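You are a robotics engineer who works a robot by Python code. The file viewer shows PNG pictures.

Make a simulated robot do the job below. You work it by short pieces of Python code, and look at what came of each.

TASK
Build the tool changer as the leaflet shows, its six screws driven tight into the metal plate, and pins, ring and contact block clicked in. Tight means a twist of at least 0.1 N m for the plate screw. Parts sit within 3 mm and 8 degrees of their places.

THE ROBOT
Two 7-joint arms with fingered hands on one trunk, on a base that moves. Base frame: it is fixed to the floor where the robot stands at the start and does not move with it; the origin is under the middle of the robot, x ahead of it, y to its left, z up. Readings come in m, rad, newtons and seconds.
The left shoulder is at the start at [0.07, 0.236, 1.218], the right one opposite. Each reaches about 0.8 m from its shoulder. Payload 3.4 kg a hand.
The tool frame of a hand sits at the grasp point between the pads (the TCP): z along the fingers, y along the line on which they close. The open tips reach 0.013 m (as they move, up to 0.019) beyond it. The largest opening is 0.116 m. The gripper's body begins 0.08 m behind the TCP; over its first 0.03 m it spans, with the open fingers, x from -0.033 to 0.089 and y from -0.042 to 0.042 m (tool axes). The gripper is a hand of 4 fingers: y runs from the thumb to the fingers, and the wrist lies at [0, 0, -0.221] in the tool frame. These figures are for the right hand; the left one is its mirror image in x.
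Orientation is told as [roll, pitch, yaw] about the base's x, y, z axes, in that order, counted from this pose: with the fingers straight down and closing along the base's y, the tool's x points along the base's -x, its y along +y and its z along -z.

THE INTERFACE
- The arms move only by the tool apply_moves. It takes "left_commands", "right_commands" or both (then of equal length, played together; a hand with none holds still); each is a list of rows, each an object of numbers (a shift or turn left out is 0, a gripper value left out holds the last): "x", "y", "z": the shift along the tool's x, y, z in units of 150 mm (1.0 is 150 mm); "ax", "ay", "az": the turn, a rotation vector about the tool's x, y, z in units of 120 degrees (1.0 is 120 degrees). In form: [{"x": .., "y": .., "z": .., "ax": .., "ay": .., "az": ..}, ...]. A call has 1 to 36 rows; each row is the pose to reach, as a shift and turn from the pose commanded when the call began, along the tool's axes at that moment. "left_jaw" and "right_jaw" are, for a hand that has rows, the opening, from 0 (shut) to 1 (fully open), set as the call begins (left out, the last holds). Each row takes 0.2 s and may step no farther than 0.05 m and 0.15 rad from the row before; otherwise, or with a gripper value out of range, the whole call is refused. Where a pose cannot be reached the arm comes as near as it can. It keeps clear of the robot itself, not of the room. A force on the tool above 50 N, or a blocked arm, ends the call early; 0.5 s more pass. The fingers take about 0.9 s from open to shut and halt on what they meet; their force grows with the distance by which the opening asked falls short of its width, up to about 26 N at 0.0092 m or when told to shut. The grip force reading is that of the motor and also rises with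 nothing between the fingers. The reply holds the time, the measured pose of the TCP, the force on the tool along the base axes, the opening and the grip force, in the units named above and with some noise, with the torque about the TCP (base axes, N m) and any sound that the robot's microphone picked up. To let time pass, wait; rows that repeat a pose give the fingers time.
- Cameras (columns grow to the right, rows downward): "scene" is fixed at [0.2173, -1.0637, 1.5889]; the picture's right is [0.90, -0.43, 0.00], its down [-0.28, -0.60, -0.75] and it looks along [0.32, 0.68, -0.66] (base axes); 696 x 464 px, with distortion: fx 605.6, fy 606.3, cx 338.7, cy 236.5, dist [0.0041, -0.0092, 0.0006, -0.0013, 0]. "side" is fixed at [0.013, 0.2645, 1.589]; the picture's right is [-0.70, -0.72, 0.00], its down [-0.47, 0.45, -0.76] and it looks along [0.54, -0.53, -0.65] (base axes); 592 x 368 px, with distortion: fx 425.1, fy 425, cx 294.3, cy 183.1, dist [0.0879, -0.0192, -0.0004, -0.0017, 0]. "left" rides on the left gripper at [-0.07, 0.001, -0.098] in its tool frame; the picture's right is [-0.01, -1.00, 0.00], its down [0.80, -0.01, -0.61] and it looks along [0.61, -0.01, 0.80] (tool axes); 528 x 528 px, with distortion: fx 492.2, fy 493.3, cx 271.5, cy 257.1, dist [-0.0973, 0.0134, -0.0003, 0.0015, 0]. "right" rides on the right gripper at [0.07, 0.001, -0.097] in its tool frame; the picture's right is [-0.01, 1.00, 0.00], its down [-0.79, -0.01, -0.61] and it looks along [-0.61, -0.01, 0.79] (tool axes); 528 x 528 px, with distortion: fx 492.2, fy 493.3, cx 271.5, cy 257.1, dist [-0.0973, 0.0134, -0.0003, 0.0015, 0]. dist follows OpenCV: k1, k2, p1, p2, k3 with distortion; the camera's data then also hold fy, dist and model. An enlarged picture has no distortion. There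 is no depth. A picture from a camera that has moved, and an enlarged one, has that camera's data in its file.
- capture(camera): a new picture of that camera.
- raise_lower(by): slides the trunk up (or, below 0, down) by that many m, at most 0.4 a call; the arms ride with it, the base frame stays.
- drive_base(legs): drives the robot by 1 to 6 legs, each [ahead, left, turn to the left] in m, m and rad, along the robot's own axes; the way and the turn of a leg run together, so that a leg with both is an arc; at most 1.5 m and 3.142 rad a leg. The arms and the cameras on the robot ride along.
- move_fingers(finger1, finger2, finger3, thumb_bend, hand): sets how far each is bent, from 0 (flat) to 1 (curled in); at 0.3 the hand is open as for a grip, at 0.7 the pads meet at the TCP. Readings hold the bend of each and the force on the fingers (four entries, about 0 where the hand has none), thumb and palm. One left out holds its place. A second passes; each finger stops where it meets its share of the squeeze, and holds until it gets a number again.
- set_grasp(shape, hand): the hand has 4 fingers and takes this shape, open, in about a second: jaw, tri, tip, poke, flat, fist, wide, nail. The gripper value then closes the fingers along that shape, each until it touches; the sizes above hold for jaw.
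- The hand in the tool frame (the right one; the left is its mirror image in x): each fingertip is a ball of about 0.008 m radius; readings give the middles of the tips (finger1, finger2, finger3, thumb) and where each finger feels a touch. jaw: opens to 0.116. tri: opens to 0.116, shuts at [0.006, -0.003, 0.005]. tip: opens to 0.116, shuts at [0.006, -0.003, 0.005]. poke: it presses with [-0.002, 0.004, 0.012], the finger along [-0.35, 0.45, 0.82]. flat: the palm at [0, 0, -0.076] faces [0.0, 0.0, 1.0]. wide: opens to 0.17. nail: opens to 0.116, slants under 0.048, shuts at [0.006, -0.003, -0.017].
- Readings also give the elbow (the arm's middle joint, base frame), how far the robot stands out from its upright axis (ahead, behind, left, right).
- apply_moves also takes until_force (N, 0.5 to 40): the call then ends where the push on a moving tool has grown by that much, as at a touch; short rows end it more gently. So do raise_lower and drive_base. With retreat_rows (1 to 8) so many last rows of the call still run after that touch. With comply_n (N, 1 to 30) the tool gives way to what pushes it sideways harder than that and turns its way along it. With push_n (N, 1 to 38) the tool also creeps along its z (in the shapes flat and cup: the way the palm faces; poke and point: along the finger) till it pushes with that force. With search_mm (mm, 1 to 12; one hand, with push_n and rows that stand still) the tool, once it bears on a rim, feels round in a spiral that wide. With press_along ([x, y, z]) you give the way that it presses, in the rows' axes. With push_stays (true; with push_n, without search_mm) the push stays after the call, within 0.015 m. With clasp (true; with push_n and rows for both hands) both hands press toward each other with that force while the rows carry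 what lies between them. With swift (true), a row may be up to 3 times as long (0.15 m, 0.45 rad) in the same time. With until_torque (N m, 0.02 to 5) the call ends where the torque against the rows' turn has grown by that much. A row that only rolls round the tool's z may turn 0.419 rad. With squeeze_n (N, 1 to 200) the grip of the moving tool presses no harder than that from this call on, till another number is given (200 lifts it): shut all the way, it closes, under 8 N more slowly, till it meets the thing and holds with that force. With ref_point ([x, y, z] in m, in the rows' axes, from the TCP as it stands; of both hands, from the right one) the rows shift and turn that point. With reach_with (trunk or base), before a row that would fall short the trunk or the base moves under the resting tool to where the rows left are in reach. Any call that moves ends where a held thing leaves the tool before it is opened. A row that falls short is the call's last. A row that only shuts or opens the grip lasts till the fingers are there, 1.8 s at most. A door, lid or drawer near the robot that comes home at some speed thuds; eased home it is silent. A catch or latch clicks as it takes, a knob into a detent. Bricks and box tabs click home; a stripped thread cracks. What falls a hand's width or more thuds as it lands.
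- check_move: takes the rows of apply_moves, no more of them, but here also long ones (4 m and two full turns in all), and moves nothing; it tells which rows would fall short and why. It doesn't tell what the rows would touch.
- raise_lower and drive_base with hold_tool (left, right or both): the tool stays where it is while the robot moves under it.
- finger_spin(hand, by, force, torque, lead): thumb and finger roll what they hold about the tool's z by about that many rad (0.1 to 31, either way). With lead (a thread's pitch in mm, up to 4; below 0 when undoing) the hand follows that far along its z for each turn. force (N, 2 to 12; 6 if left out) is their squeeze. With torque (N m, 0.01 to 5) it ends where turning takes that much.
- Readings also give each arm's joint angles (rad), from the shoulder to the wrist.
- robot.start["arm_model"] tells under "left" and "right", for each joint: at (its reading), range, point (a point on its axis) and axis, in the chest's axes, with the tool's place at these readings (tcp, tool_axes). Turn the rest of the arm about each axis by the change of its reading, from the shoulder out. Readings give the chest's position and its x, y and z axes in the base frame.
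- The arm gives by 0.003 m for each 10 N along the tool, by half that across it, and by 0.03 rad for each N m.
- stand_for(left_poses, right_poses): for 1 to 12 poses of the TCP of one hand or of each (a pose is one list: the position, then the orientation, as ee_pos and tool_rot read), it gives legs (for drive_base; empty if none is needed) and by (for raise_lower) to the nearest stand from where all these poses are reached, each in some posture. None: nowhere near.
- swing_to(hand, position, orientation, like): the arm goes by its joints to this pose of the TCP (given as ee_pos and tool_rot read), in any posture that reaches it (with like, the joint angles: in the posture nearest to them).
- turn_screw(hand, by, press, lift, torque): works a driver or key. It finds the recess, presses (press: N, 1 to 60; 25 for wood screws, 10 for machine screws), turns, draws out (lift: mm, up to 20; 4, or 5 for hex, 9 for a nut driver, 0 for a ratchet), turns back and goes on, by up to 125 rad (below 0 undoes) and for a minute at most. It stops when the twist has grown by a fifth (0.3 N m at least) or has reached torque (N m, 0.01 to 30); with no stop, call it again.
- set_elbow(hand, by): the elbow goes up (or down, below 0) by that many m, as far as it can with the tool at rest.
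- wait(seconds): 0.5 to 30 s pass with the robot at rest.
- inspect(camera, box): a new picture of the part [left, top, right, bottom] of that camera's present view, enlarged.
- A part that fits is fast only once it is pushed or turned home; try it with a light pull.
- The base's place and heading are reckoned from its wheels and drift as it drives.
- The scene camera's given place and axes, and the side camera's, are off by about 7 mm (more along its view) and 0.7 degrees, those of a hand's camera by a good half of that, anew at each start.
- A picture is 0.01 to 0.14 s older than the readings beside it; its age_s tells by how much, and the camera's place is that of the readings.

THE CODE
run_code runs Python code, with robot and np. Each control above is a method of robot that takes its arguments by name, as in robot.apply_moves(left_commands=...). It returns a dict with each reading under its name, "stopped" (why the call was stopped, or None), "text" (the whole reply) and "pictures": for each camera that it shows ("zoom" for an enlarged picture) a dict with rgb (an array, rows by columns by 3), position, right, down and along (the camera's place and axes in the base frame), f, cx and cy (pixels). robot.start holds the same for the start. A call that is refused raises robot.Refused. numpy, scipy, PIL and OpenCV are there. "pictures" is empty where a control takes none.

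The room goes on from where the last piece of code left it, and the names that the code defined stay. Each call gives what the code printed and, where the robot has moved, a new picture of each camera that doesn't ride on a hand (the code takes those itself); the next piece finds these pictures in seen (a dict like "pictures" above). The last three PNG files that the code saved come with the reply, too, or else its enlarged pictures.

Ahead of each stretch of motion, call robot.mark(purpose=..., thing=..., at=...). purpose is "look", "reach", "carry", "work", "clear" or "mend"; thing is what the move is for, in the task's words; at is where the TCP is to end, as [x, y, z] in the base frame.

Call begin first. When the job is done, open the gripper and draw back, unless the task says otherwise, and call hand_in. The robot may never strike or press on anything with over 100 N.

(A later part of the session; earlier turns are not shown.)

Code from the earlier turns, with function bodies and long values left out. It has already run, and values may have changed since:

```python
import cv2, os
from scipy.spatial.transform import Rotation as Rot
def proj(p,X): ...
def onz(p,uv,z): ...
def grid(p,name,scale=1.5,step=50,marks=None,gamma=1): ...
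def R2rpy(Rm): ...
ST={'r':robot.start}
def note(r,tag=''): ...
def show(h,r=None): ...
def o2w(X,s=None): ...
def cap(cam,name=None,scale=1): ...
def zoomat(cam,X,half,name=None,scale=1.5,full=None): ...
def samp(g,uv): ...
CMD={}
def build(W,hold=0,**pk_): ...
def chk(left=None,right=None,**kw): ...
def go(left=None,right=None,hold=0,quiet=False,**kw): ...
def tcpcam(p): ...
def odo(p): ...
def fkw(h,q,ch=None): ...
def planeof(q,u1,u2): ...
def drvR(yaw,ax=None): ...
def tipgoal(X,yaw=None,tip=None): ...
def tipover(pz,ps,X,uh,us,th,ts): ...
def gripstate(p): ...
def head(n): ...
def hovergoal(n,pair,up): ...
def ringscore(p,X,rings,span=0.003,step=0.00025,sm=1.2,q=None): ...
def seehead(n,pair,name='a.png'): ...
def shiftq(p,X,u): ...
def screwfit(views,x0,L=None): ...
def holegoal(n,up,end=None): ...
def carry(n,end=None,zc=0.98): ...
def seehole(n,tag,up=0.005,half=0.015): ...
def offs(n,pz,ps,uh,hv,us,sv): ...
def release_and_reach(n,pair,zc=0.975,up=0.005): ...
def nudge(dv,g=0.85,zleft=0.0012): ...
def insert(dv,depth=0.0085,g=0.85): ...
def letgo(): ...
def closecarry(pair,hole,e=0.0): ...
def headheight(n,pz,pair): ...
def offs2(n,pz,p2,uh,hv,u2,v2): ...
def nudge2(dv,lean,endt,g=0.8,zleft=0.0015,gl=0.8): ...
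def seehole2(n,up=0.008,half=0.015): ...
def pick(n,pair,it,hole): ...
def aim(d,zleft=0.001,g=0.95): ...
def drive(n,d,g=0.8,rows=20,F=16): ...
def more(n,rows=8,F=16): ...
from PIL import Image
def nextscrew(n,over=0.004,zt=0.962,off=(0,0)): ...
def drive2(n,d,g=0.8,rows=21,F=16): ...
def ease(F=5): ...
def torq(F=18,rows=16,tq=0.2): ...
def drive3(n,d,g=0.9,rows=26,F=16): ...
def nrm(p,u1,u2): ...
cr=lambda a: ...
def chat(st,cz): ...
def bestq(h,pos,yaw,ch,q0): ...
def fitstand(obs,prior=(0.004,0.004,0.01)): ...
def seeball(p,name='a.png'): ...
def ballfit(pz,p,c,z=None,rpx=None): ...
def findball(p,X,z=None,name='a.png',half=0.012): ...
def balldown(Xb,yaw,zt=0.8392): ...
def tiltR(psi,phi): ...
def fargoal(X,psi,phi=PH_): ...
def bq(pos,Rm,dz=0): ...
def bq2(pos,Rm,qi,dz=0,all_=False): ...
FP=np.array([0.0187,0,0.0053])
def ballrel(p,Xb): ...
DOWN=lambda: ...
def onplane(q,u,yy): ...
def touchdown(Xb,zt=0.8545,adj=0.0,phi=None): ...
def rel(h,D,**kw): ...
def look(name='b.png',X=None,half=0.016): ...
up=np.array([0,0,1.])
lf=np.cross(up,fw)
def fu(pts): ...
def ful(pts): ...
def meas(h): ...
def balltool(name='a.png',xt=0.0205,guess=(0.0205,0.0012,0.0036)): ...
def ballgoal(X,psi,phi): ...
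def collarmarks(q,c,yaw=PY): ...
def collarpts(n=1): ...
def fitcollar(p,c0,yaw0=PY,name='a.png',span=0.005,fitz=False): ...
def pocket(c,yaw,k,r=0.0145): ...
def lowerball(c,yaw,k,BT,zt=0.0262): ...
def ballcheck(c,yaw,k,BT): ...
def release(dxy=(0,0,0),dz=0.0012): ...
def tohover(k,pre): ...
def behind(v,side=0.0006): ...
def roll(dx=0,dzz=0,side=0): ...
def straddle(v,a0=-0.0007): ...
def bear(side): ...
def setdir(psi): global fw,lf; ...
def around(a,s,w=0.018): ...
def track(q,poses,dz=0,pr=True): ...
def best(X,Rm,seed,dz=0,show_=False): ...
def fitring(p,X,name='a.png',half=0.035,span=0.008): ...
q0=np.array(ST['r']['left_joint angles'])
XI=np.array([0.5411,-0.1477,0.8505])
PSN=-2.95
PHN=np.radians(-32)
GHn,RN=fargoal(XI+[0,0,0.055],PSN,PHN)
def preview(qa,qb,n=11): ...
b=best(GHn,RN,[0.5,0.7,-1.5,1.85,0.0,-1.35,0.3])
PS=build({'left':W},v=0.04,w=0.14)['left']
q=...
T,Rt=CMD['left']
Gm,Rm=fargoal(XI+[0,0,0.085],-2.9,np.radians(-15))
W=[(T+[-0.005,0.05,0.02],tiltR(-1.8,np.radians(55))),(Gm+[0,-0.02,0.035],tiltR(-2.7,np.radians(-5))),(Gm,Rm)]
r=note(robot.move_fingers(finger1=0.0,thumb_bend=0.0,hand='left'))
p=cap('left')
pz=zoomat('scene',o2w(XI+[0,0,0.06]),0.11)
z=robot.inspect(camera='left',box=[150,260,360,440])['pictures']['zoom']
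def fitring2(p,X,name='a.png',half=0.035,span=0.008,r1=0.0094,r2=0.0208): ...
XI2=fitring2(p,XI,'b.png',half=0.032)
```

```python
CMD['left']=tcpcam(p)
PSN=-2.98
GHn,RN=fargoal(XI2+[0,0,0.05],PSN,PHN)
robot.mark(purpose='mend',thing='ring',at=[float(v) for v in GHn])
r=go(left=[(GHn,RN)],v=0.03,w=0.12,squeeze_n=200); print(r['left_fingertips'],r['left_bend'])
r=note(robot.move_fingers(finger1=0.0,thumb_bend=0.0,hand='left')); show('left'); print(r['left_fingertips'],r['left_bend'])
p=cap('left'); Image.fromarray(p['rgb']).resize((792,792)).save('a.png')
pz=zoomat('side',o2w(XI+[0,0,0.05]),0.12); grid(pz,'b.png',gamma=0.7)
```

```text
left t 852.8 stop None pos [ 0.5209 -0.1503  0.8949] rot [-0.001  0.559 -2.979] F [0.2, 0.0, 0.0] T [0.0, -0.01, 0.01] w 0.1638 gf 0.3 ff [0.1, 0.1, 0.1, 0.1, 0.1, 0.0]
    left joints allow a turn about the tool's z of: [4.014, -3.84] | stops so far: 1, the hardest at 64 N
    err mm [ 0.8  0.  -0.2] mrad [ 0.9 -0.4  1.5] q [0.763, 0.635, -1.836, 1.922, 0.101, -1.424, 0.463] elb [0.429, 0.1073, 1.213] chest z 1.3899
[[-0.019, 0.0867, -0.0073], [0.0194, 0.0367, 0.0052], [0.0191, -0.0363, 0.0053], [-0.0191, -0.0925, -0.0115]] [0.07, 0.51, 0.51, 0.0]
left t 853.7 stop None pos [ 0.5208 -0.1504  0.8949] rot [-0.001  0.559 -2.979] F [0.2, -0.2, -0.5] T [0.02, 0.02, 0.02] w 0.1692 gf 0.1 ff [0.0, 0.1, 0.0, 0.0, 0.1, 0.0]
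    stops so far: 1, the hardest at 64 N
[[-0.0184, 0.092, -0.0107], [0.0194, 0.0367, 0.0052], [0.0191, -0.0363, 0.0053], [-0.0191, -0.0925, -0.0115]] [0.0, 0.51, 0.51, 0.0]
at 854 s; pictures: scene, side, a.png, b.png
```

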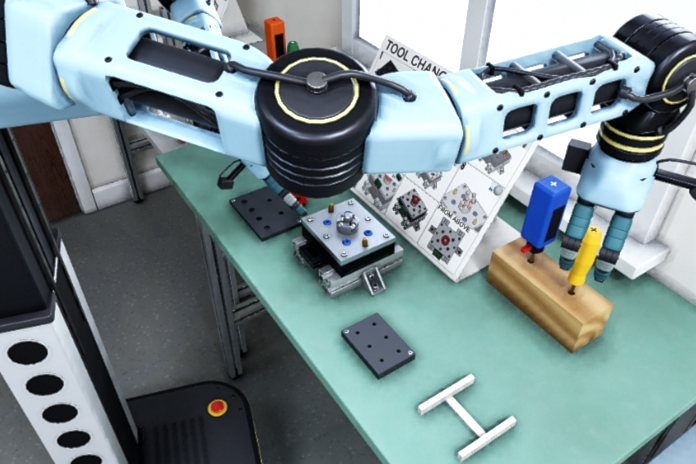

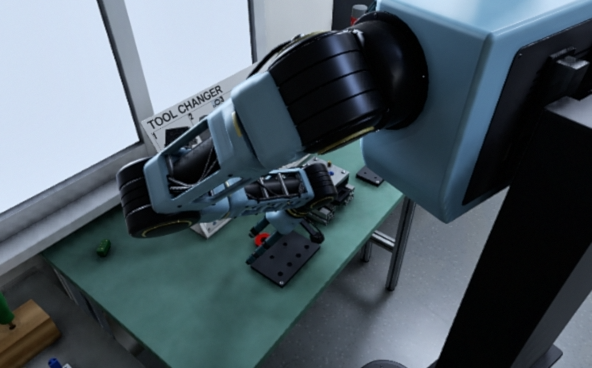

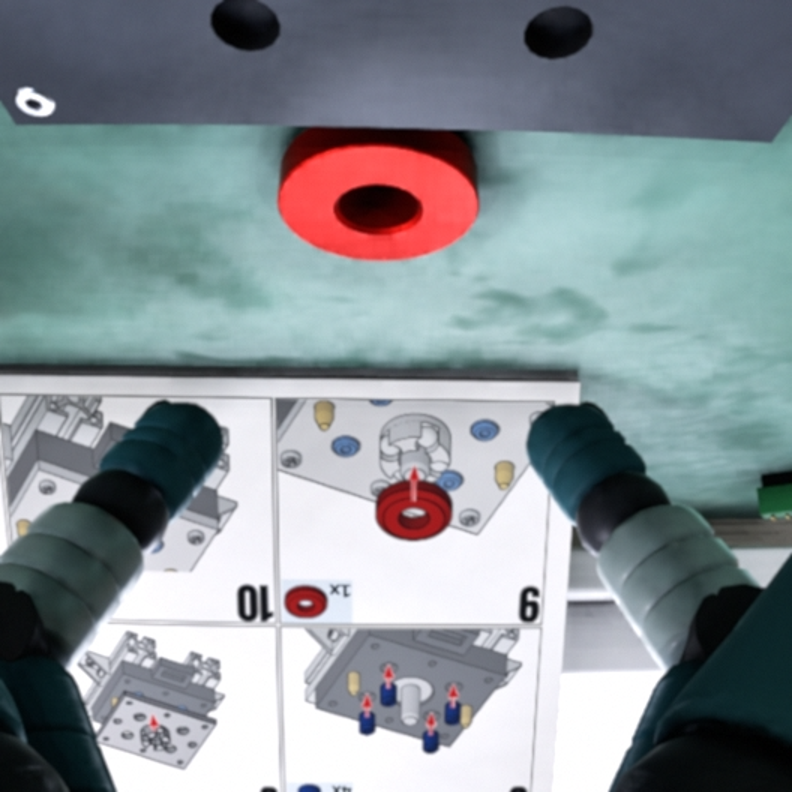

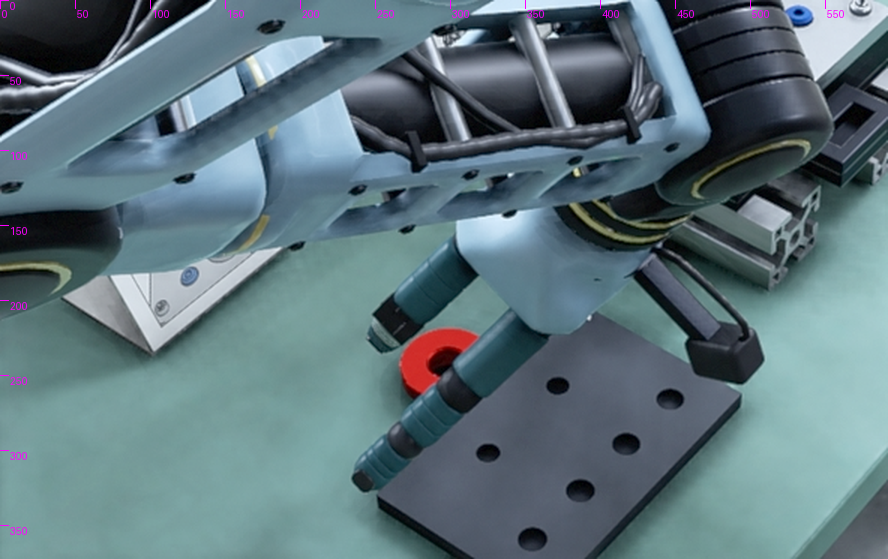

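```python
XI3=fitring2(p,XI2,'c.png',half=0.032,span=0.004)
CMD['left']=tcpcam(p); XI4=0.65*XI2+0.35*XI3
PHN=np.radians(-24.5); setdir(PSN)
G,RN=fargoal(np.r_[XI4[:2],0.8495],PSN,PHN)
robot.mark(purpose='reach',thing='ring',at=[float(v) for v in G])
r=go(left=[(G+[0,0,0.02],RN),(G+[0,0,0.005],RN)],v=0.015,w=0.06,squeeze_n=3.5)
r=rel('left',[-up*0.002,-up*0.004,-up*0.006,-up*0.008],until_force=2); print(r['left_fingertips'])
p=cap('left'); T,Rt=tcpcam(p); print('pair',T+Rt@FP,'ring',XI4)
pz=zoomat('left',o2w(XI4),0.045,full=p); grid(pz,'a.png',gamma=0.8)
pz=zoomat('scene',o2w(XI4),0.04); grid(pz,'b.png',gamma=0.8)
pz=zoomat('side',o2w(XI4),0.04); grid(pz,'c.png',gamma=0.7)
```

```text
ring [ 0.5414 -0.1468  0.8505] r 9.57 20.99 13.71
left t 855.4 stop None pos [ 0.52   -0.1525  0.8492] rot [ 0.     0.426 -2.982] F [-0.3, 0.7, 0.4] T [-0.02, 0.01, 0.01] w 0.1717 gf 0.0 ff [0.0, 0.0, 0.0, 0.1, 0.0, 0.1]
    left joints allow a turn about the tool's z of: [4.014, -3.84] | stops so far: 1, the hardest at 64 N
    err mm [-0.5 -2.3 -2.4] mrad [-0.3  1.6 -2. ] q [0.731, 0.599, -1.806, 1.761, 0.218, -1.251, 0.396] elb [0.4267, 0.096, 1.2079] chest z 1.3899
left t 856.7 stop stopped in row 4 (left hand): the force on the tool changed by as much as was asked; the commanded pose now lies on the row's line, as far along as the tool got pos [ 0.5185 -0.1517  0.8472] rot [ 0.     0.428 -2.983] F [-0.6, -1.0, 1.7] T [0.01, -0.06, 0.04] w 0.1717 gf 0.9 ff [0.0, 0.9, 0.9, 0.1, 0.0, 0.0]
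    left joints allow a turn about the tool's z of: [4.014, -3.84] | stops so far: 1, the hardest at 64 N | stopped in row 4 (left hand): the force on the tool changed by as much as was asked; the commanded pose now lies on the row's line, as far along as the tool got
   tips [[0.0194, 0.0367, 0.0052], [0.0191, -0.0363, 0.0053]] touch [None, [0.0143, 0.0402, 0.0132], [0.0148, -0.0398, 0.0132], None]
[[-0.0181, 0.0937, -0.013], [0.0194, 0.0367, 0.0052], [0.0191, -0.0363, 0.0053], [-0.0188, -0.0932, -0.0117]]
pair [ 0.5371 -0.1477  0.8484] ring [ 0.5395 -0.1471  0.8505]
at 857 s; pictures: scene, side, a.png, b.png, c.png
```

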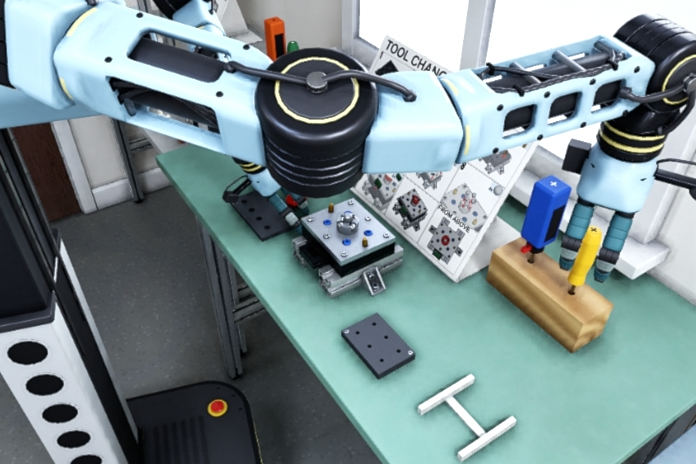

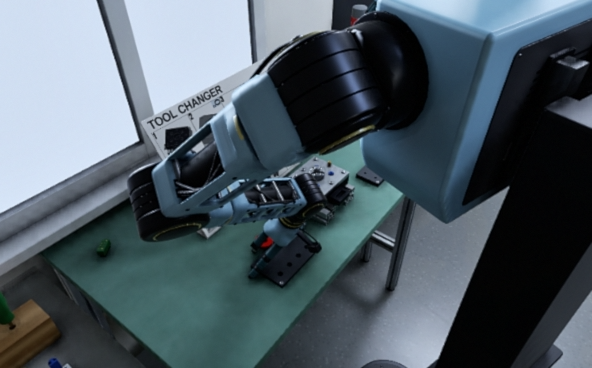

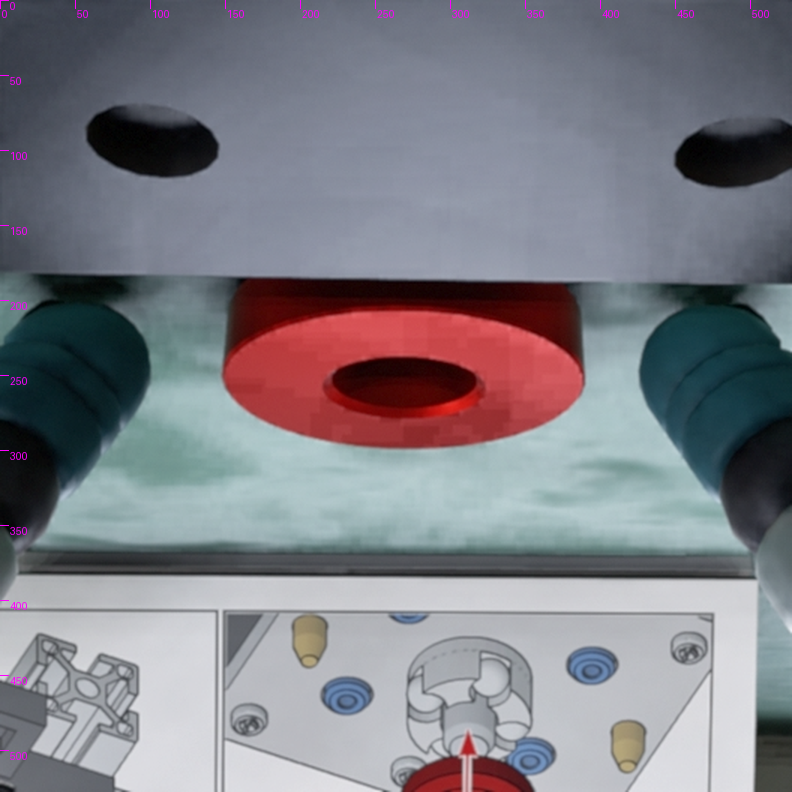

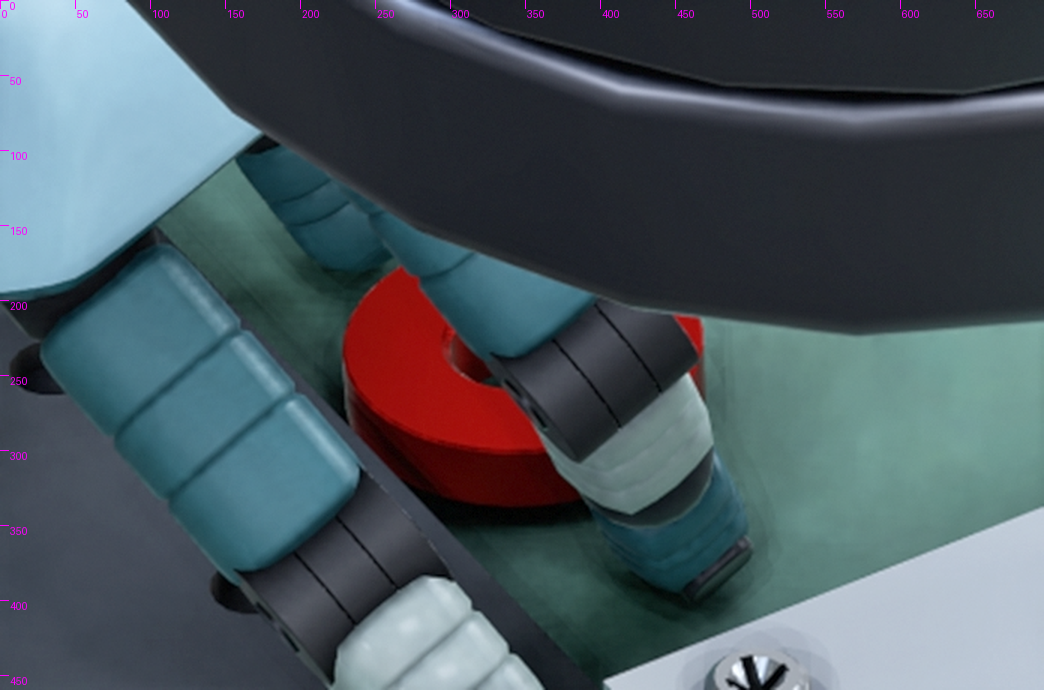

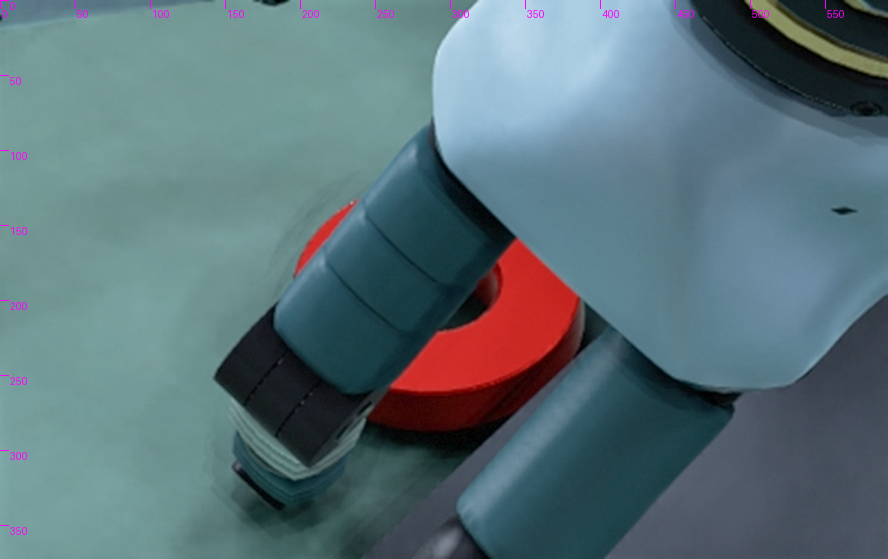

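```python
r=rel('left',ful([(-1.0,0.1,-0.8),(-1.4,0.1,-1.1)]),squeeze_n=4.5)
r=note(robot.move_fingers(finger2=0.7,finger3=0.7,hand='left')); show('left'); print(r['left_fingertips'],r['left_bend'],r.get('left_touch'))
p=cap('left'); pz=zoomat('left',o2w(XI4),0.04,full=p); grid(pz,'a.png',gamma=0.8)
pz=zoomat('scene',o2w(XI4),0.04); grid(pz,'b.png',gamma=0.8)
```

```text
left t 857.7 stop stopped in row 2 (left hand): the held thing left the tool; the commanded pose is now the measured one pos [ 0.519  -0.1512  0.8473] rot [ 0.     0.426 -2.981] F [0.3, 0.1, 0.7] T [0.03, -0.01, 0.03] w 0.1717 gf 0.1 ff [0.0, 0.1, 0.2, 0.0, 0.1, 0.0]
    left joints allow a turn about the tool's z of: [4.014, -3.84] | stops so far: 1, the hardest at 64 N | stopped in row 2 (left hand): the held thing left the tool; the commanded pose is now the measured one
   tips [[0.0194, 0.0367, 0.0052], [0.0191, -0.0363, 0.0053]] touch None
left t 858.9 stop None pos [ 0.5192 -0.1501  0.848 ] rot [ 0.003  0.427 -2.982] F [-0.3, 0.2, 2.6] T [-0.07, -0.07, -0.05] w 0.17 gf 1.3 ff [0.0, 2.6, 0.0, 0.0, 0.0, 0.0]
    stops so far: 1, the hardest at 64 N
[[-0.0181, 0.0937, -0.013], [0.0192, 0.0359, 0.0066], [0.0191, -0.034, 0.0059], [-0.0192, -0.091, -0.0099]] [0.0, 0.51, 0.52, 0.0] [None, [0.0148, 0.0377, 0.0158], None, None]
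at 859 s; pictures: scene, side, a.png, b.png
```

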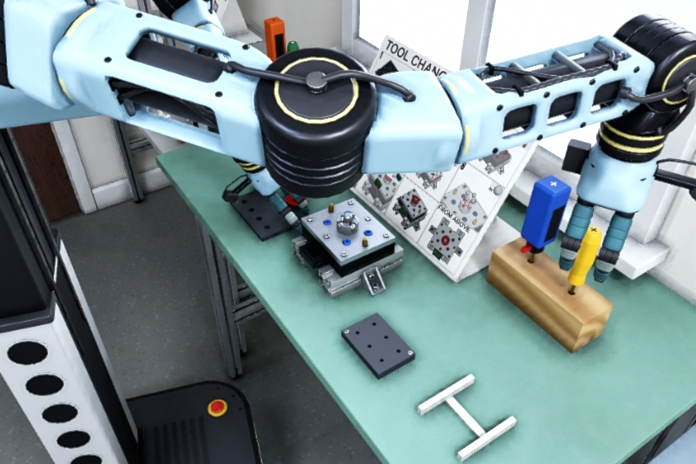

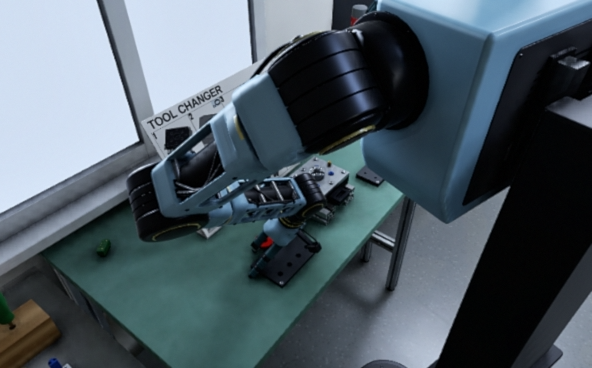

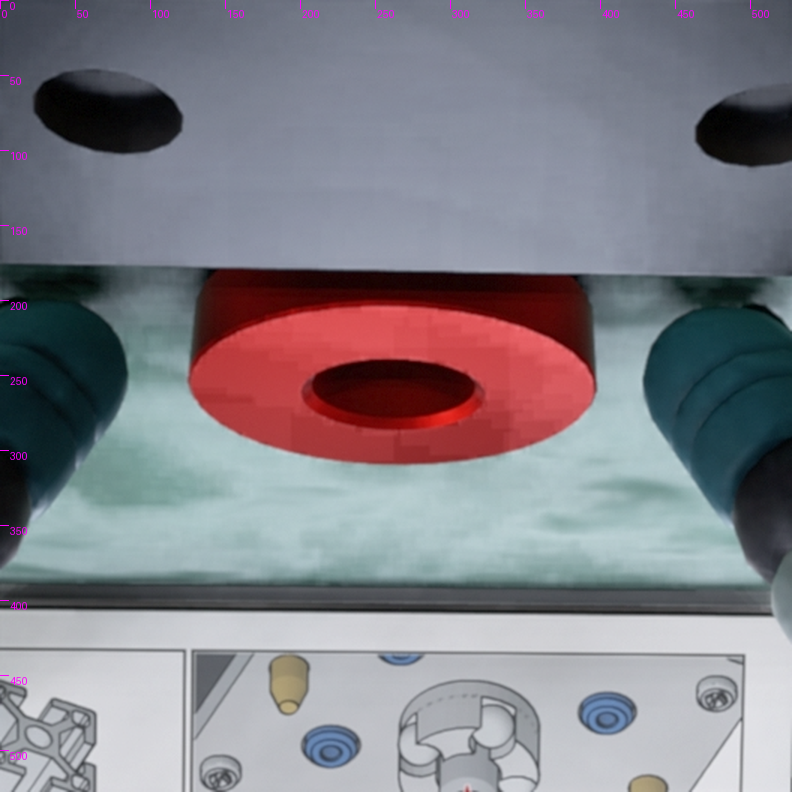

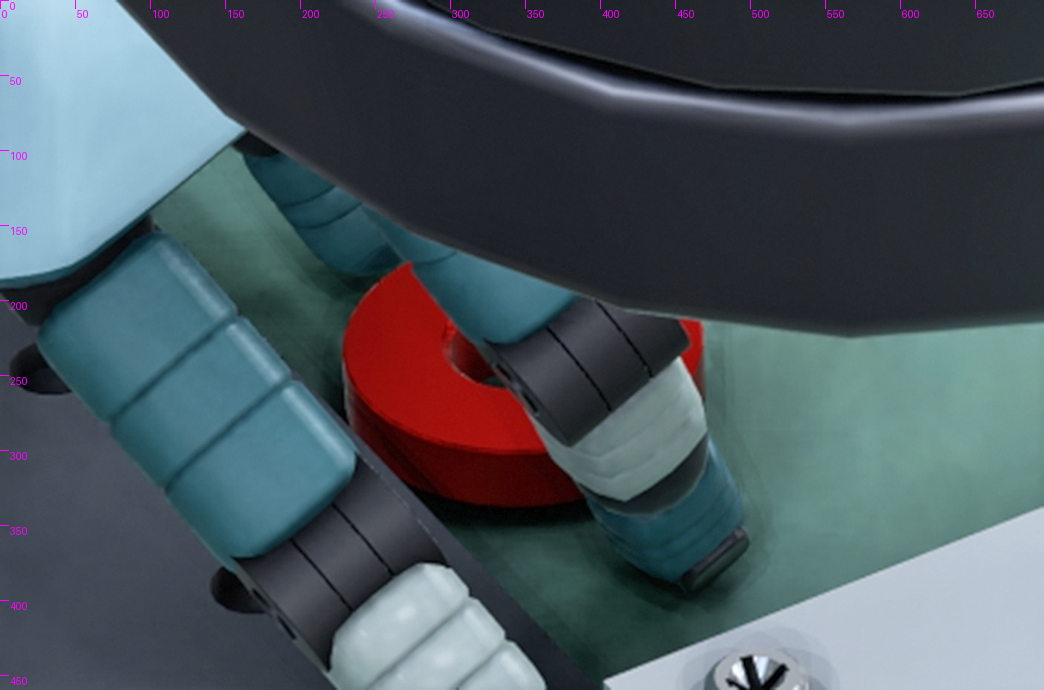

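```python
r=rel('left',ful([(-0.3,1.0,0),(-0.4,1.7,0)]))
r=note(robot.move_fingers(finger2=0.7,finger3=0.7,hand='left')); show('left'); print(r['left_fingertips'],r['left_bend'],r.get('left_touch'))
p=cap('left'); pz=zoomat('left',o2w(XI4),0.04,full=p); grid(pz,'a.png',gamma=0.8)
```

```text
left t 859.9 stop None pos [ 0.5196 -0.1508  0.8489] rot [ 0.001  0.427 -2.983] F [0.5, -0.9, -0.5] T [-0.01, 0.01, 0.04] w 0.1714 gf 0.1 ff [0.0, 0.0, 0.0, 0.0, 0.1, 0.0]
    left joints allow a turn about the tool's z of: [4.014, -3.84] | stops so far: 1, the hardest at 64 N
   tips [[0.0188, 0.0334, 0.0062], [0.0191, -0.034, 0.0059]] touch None
left t 861.3 stop None pos [ 0.5191 -0.1504  0.849 ] rot [ 0.001  0.427 -2.983] F [1.0, 0.1, -0.2] T [-0.01, 0.01, -0.01] w 0.1719 gf 0.3 ff [0.0, 0.4, 0.5, 0.0, 0.0, 0.0]
    stops so far: 1, the hardest at 64 N
[[-0.0181, 0.0937, -0.013], [0.0193, 0.0274, 0.0064], [0.0191, -0.0281, 0.0067], [-0.0187, -0.0941, -0.0121]] [0.0, 0.56, 0.56, 0.0] [None, [0.0196, 0.0202, 0.0072], [0.0175, -0.0203, 0.0073], None]
at 861 s; pictures: scene, side, a.png
```

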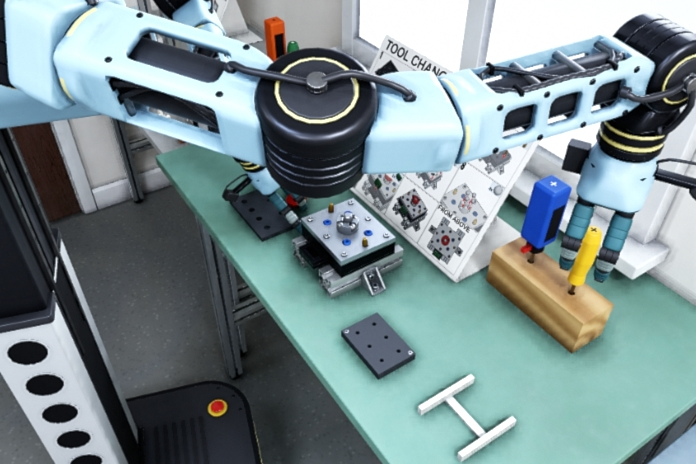

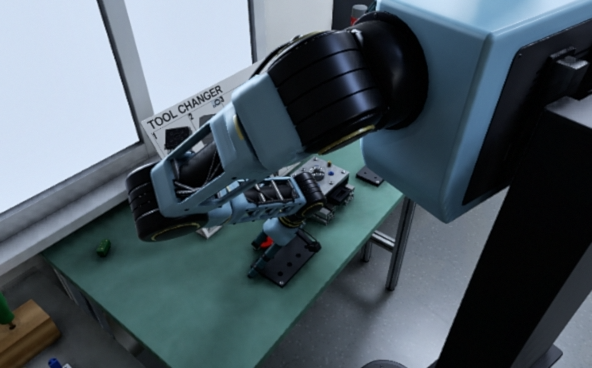

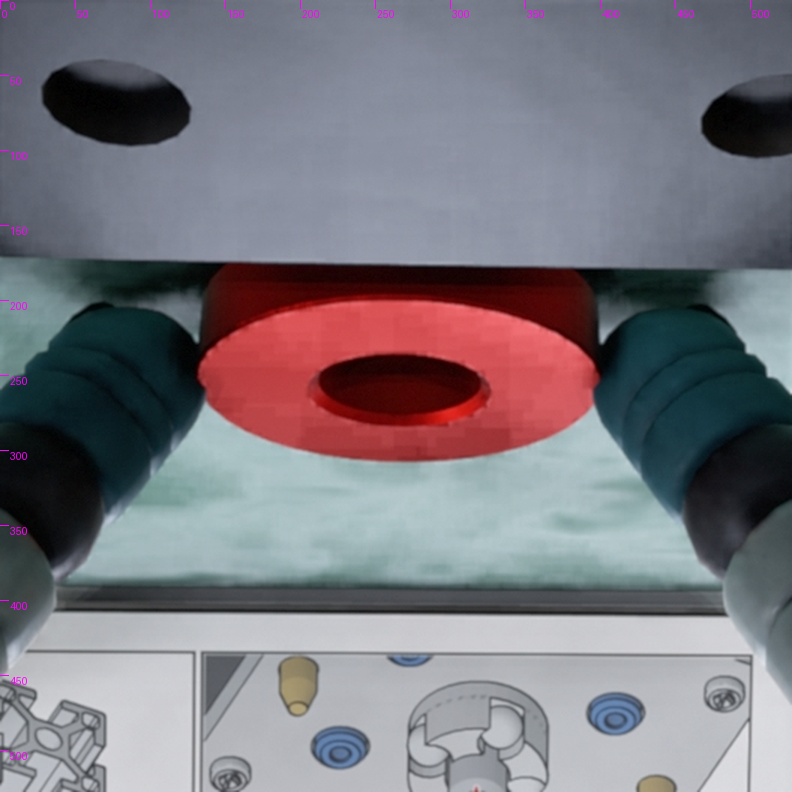

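```python
r=rel('left',ful([(0.3,-1.0,0),(0.4,-2.0,0),(0.4,-2.6,0)])); print(r['left_bend'])
note(robot.wait(seconds=0.5)); show('left'); print(ST['r']['left_fingertips'],ST['r'].get('left_touch'))
p=cap('left'); pz=zoomat('left',o2w(XI4),0.04,full=p); grid(pz,'a.png',gamma=0.8)
```

```text
left t 862.5 stop stopped in row 3 (left hand): the held thing left the tool; the commanded pose is now the measured one pos [ 0.519  -0.1514  0.8488] rot [-0.002  0.426 -2.984] F [-0.4, 0.8, 2.3] T [0.02, -0.05, 0.0] w 0.1719 gf 1.3 ff [0.1, 0.7, 2.4, 0.0, 0.0, 0.0]
    left joints allow a turn about the tool's z of: [4.014, -3.84] | stops so far: 1, the hardest at 64 N | stopped in row 3 (left hand): the held thing left the tool; the commanded pose is now the measured one
   tips [[0.0199, 0.0272, 0.007], [0.0181, -0.0265, 0.0076]] touch [None, [0.0198, 0.0203, 0.0063], [0.0164, -0.027, 0.012], None]
[0.0, 0.56, 0.56, 0.0]
left t 863.0 stop None pos [ 0.5189 -0.1514  0.8489] rot [-0.002  0.426 -2.984] F [0.2, -0.1, 1.5] T [0.06, -0.05, 0.0] w 0.1719 gf 2.0 ff [0.0, 0.7, 2.5, 0.0, 0.0, 0.0]
    stops so far: 1, the hardest at 64 N
[[-0.0181, 0.0937, -0.013], [0.0199, 0.0272, 0.007], [0.0181, -0.0265, 0.0076], [-0.0187, -0.0941, -0.0121]] [None, [0.0188, 0.0198, 0.007], [0.0146, -0.0269, 0.0136], None]
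at 863 s; pictures: scene, side, a.png
```

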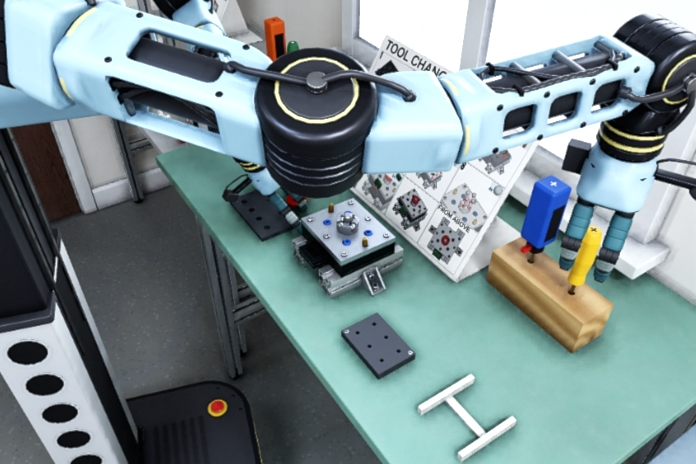

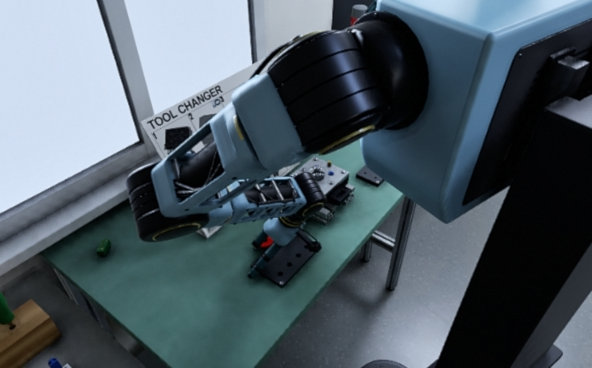

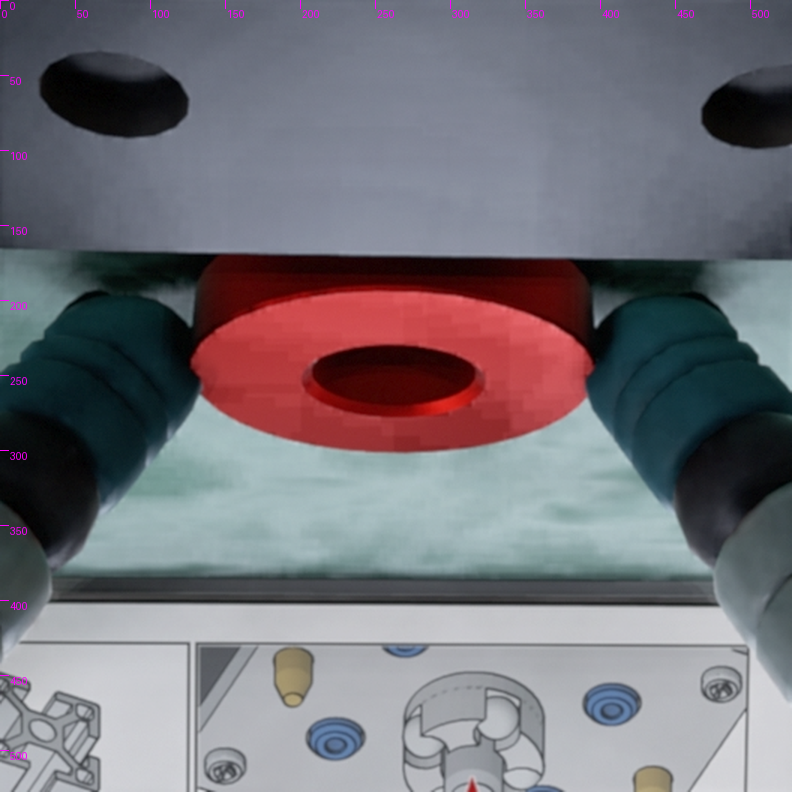

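```python
r=rel('left',[[0,0,0]],squeeze_n=9)
r=note(robot.move_fingers(finger2=0.7,finger3=0.7,hand='left')); show('left'); print(r['left_fingertips'],r['left_bend'],r.get('left_touch'))
p=cap('left'); pz=zoomat('left',o2w(XI4),0.04,full=p); grid(pz,'a.png',gamma=0.8)
```

```text
left t 863.4 stop None pos [ 0.5189 -0.1514  0.8489] rot [-0.002  0.426 -2.984] F [0.8, -0.1, 2.0] T [0.04, -0.02, -0.03] w 0.1702 gf 1.3 ff [0.0, 0.6, 2.5, 0.0, 0.1, 0.1]
    left joints allow a turn about the tool's z of: [4.014, -3.84] | stops so far: 1, the hardest at 64 N
   tips [[0.0199, 0.0272, 0.007], [0.0181, -0.0265, 0.0076]] touch [None, [0.0196, 0.0196, 0.0071], [0.0153, -0.0274, 0.0129], None]
left t 864.3 stop None pos [ 0.5188 -0.1511  0.849 ] rot [ 0.002  0.428 -2.984] F [-0.7, 0.2, 2.2] T [-0.01, -0.04, -0.01] w 0.1698 gf 2.9 ff [0.1, 3.1, 3.1, 0.0, 0.1, 0.0]
    stops so far: 1, the hardest at 64 N
[[-0.0187, 0.0924, -0.0124], [0.0199, 0.0272, 0.007], [0.0181, -0.0265, 0.0076], [-0.0191, -0.093, -0.0107]] [0.0, 0.57, 0.57, 0.0] [None, [0.0172, 0.0218, 0.0095], [0.0179, -0.0227, 0.0086], None]
at 864 s; pictures: scene, side, a.png
```

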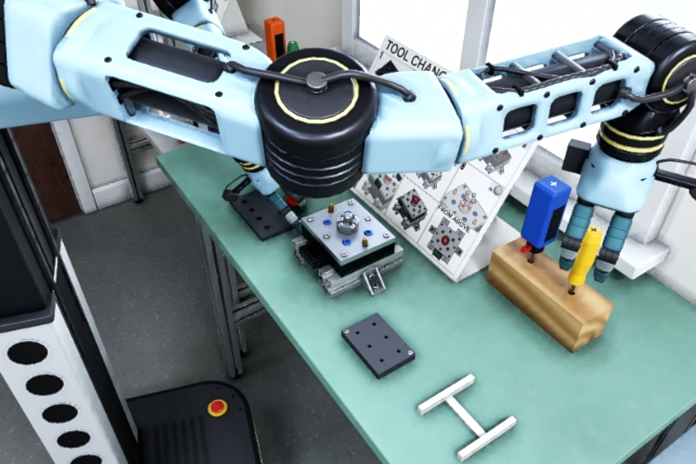

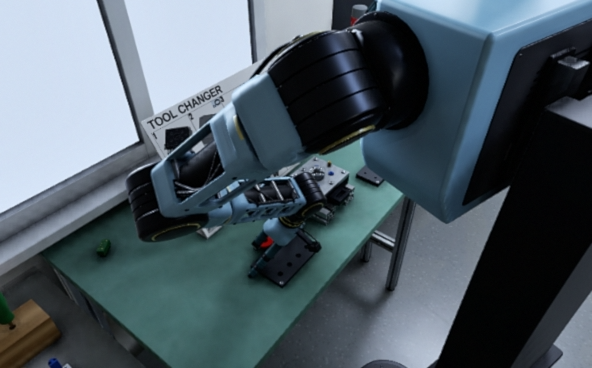

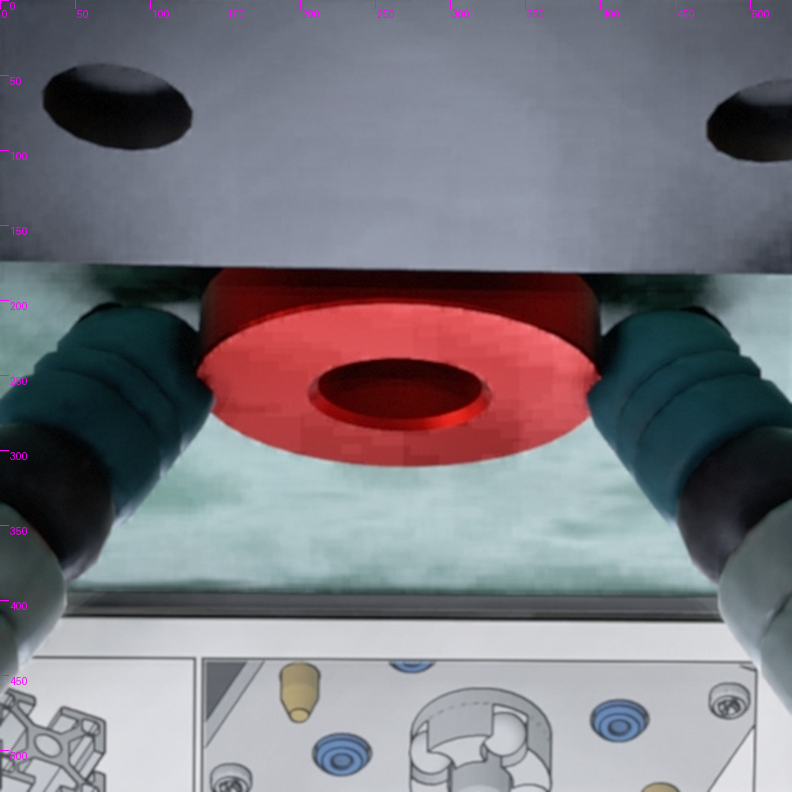

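```python
p,pz=look('b.png',half=0.035)
grid(p,'a.png',gamma=0.8)
XI4=np.array([0.5395,-0.147,0.8505])
pz=zoomat('side',o2w(XI4),0.08,name='c.png')
```

```text
pair at [ 0.538  -0.147   0.8513]
at 864 s; pictures: b.png, a.png, c.png
```

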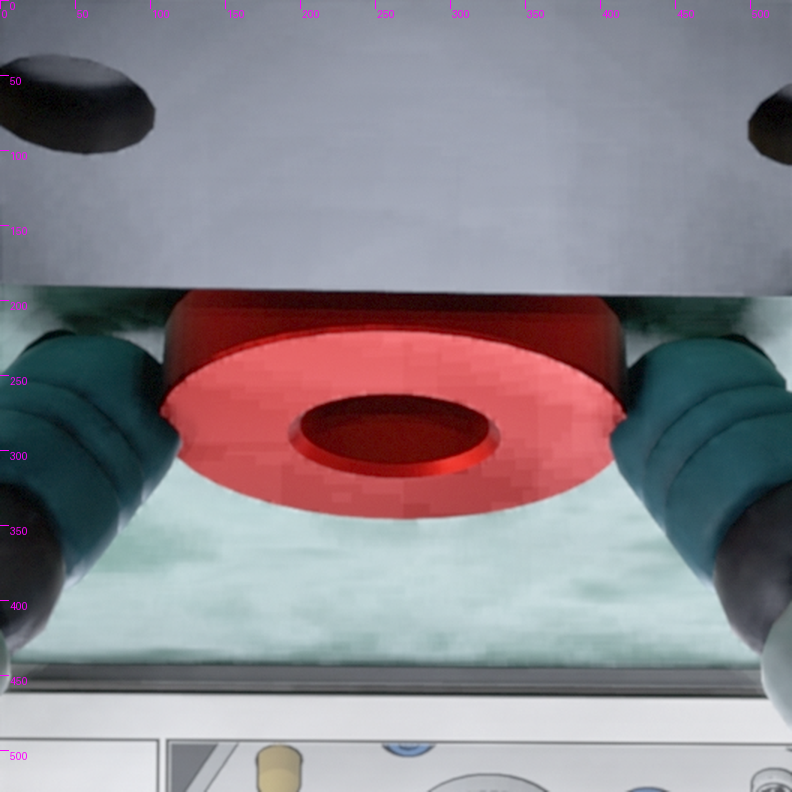

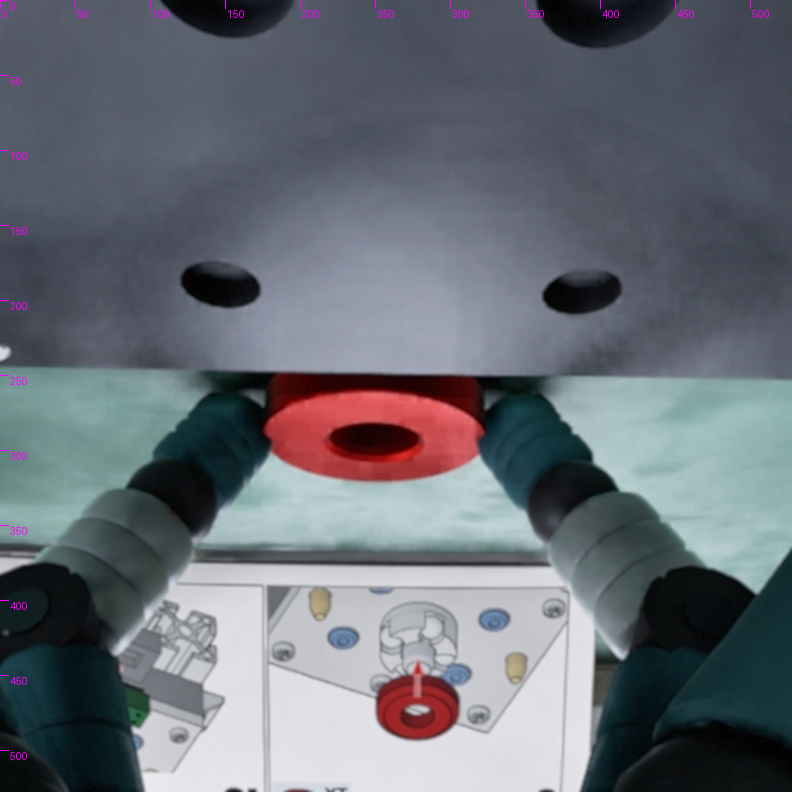

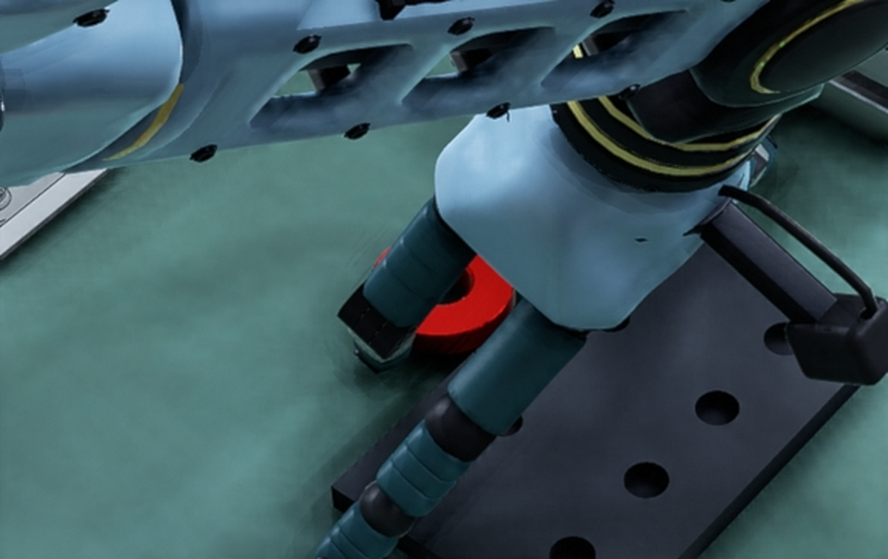

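```python
robot.mark(purpose='mend',thing='red ring',at=[0.5188,-0.1511,0.861])
r=rel('left',ful([(0,0,0),(0,0.7,0),(0,2,0),(0,4,0),(0,7,0),(0,10,0),(0,12,0)]))
p,pz=look('b.png',half=0.035)
```

```text
left t 866.2 stop None pos [ 0.5197 -0.1505  0.8602] rot [ 0.003  0.426 -2.981] F [-0.4, 0.2, -0.2] T [0.0, -0.04, 0.0] w 0.1697 gf 2.5 ff [0.0, 2.2, 2.1, 0.0, 0.1, 0.0]
    left joints allow a turn about the tool's z of: [4.014, -3.84] | stops so far: 1, the hardest at 64 N
   tips [[0.0199, 0.0272, 0.007], [0.0188, -0.0265, 0.0068]] touch [None, [0.0184, 0.0215, 0.0075], [0.0173, -0.0195, 0.0069], None]
pair at [ 0.5378 -0.147   0.8624]
at 866 s; pictures: scene, side, b.png
```

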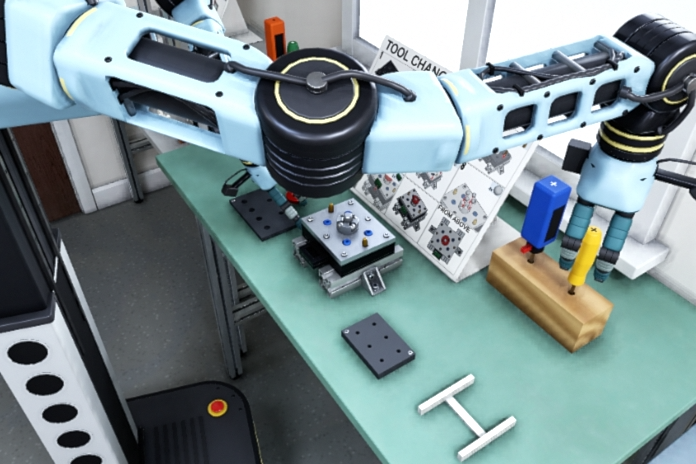

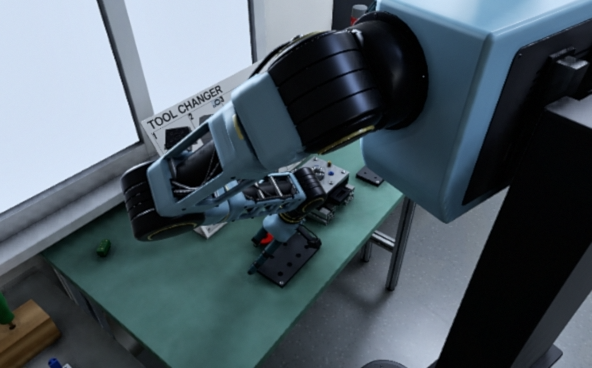

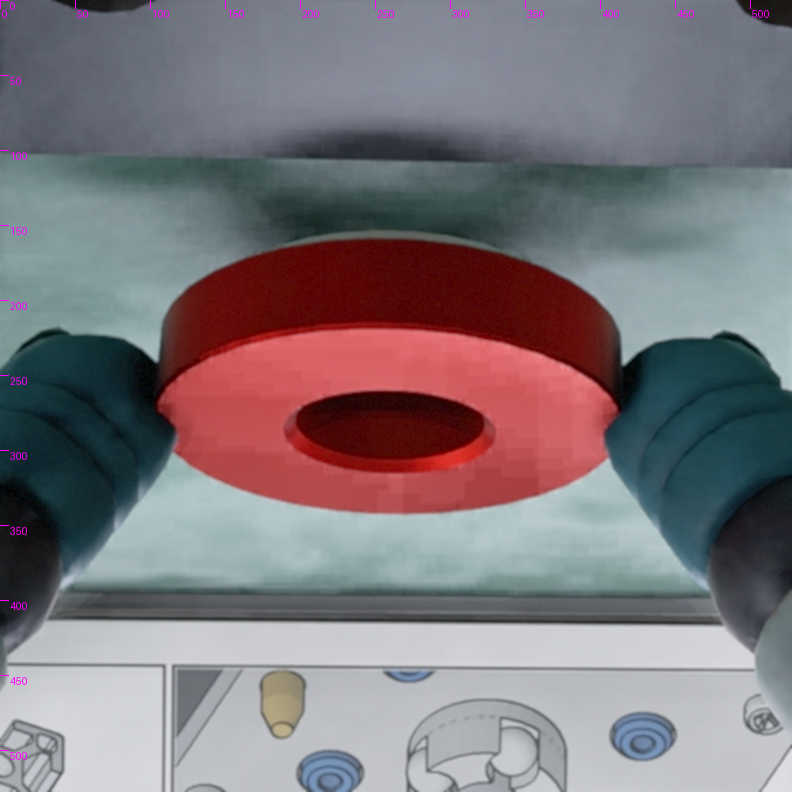

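```python
q=odo(pz)
for uv in [(20,103/1.5),(500,110/1.5)]:
    print(onz(q,uv,0.848))
def ringpose(p,X0,n0,name='a.png',half=0.04,flat=True,verbose=True,r1=None,r2=None):
    """fit the visible face of the ring (centre X0, normal n0): two circles"""
    from scipy.optimize import minimize
    pz=zoomat(p['cam'],o2w(X0),half,full=p); q=odo(pz); im=pz['rgb'].astype(np.float32)
    g=cv2.GaussianBlur(im[...,0]-0.0*im[...,1],(0,0),1.3); gx=cv2.Sobel(g,cv2.CV_32F,1,0); gy=cv2.Sobel(g,cv2.CV_32F,0,1)
    r1=r1 or (0.0094 if flat else 0.0084); r2=r2 or (0.0208 if flat else 0.017)
    a=np.arange(0,2*np.pi,np.pi/40); n0=np.array(n0,float)/np.linalg.norm(n0)
    e1=np.cross(n0,lf); e1/=np.linalg.norm(e1); e2=np.cross(n0,e1)
    def geo(u):
        Rr=Rot.from_rotvec(u[3]*e2*0.03+u[4]*e1*0.03).as_matrix(); D=(np.outer(np.cos(a),e1)+np.outer(np.sin(a),e2))@Rr.T
        return X0+np.array(u[:3])*1e-3,Rr@n0,D
    def sc(u):
        X,n,D=geo(u); Y=X+np.r_[D*r1,D*r2]; A=proj(q,Y); Tn=np.cross(n,np.r_[D,D]); E=proj(q,Y+Tn*3e-4)-A; E/=np.linalg.norm(E,axis=1)[:,None]
        return np.sqrt(np.abs(-samp(gx,A)*E[:,1]+samp(gy,A)*E[:,0])).mean()
    best_=None; rng=np.random.default_rng(0)
    U=[np.r_[rng.normal(0,2,3),rng.normal(0,5),rng.normal(0,1)] for _ in range(4000)]; S=np.array([sc(u) for u in U])
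    for i in np.argsort(-S)[:8]:
        o=minimize(lambda u:-sc(u),U[i],method='Nelder-Mead',options=dict(initial_simplex=U[i]+np.r_[np.zeros((1,5)),np.eye(5)*0.7],xatol=0.02,fatol=1e-3,maxiter=600))
        if best_ is None or o.fun<best_.fun: best_=o
    X,n,D=geo(best_.x); T,Rt=tcpcam(p)
    im2=dict(pz); im2['rgb']=pz['rgb'][...,[1,2,0]].copy(); grid(im2,name,gamma=0.8,marks=proj(q,X+np.r_[D[::5]*r1,D[::4]*r2]))
    nt=Rt.T@n
    if verbose: print('ring face',np.round(X,4),'n',np.round(n,3),'score',round(-best_.fun,2),'| tool: off from pair mm',np.round((Rt.T@(X-T)-FP)*1e3,1),'n',np.round(nt,3),'ang',round(np.degrees(np.arctan2(nt[0],-nt[2])),1))
    return X,n
X,n=ringpose(p,np.array([0.5395,-0.147,0.8615]),up)
```

```text
[ 0.5133 -0.1788  0.848 ]
[ 0.5045 -0.1247  0.848 ]
ring face [ 0.5399 -0.1474  0.8614] n [ 0.009 -0.003  1.   ] score 10.92 | tool: off from pair mm [1.4 0.8 1.7] n [ 0.424  0.006 -0.906] ang 25.1
at 866 s; pictures: a.png
```

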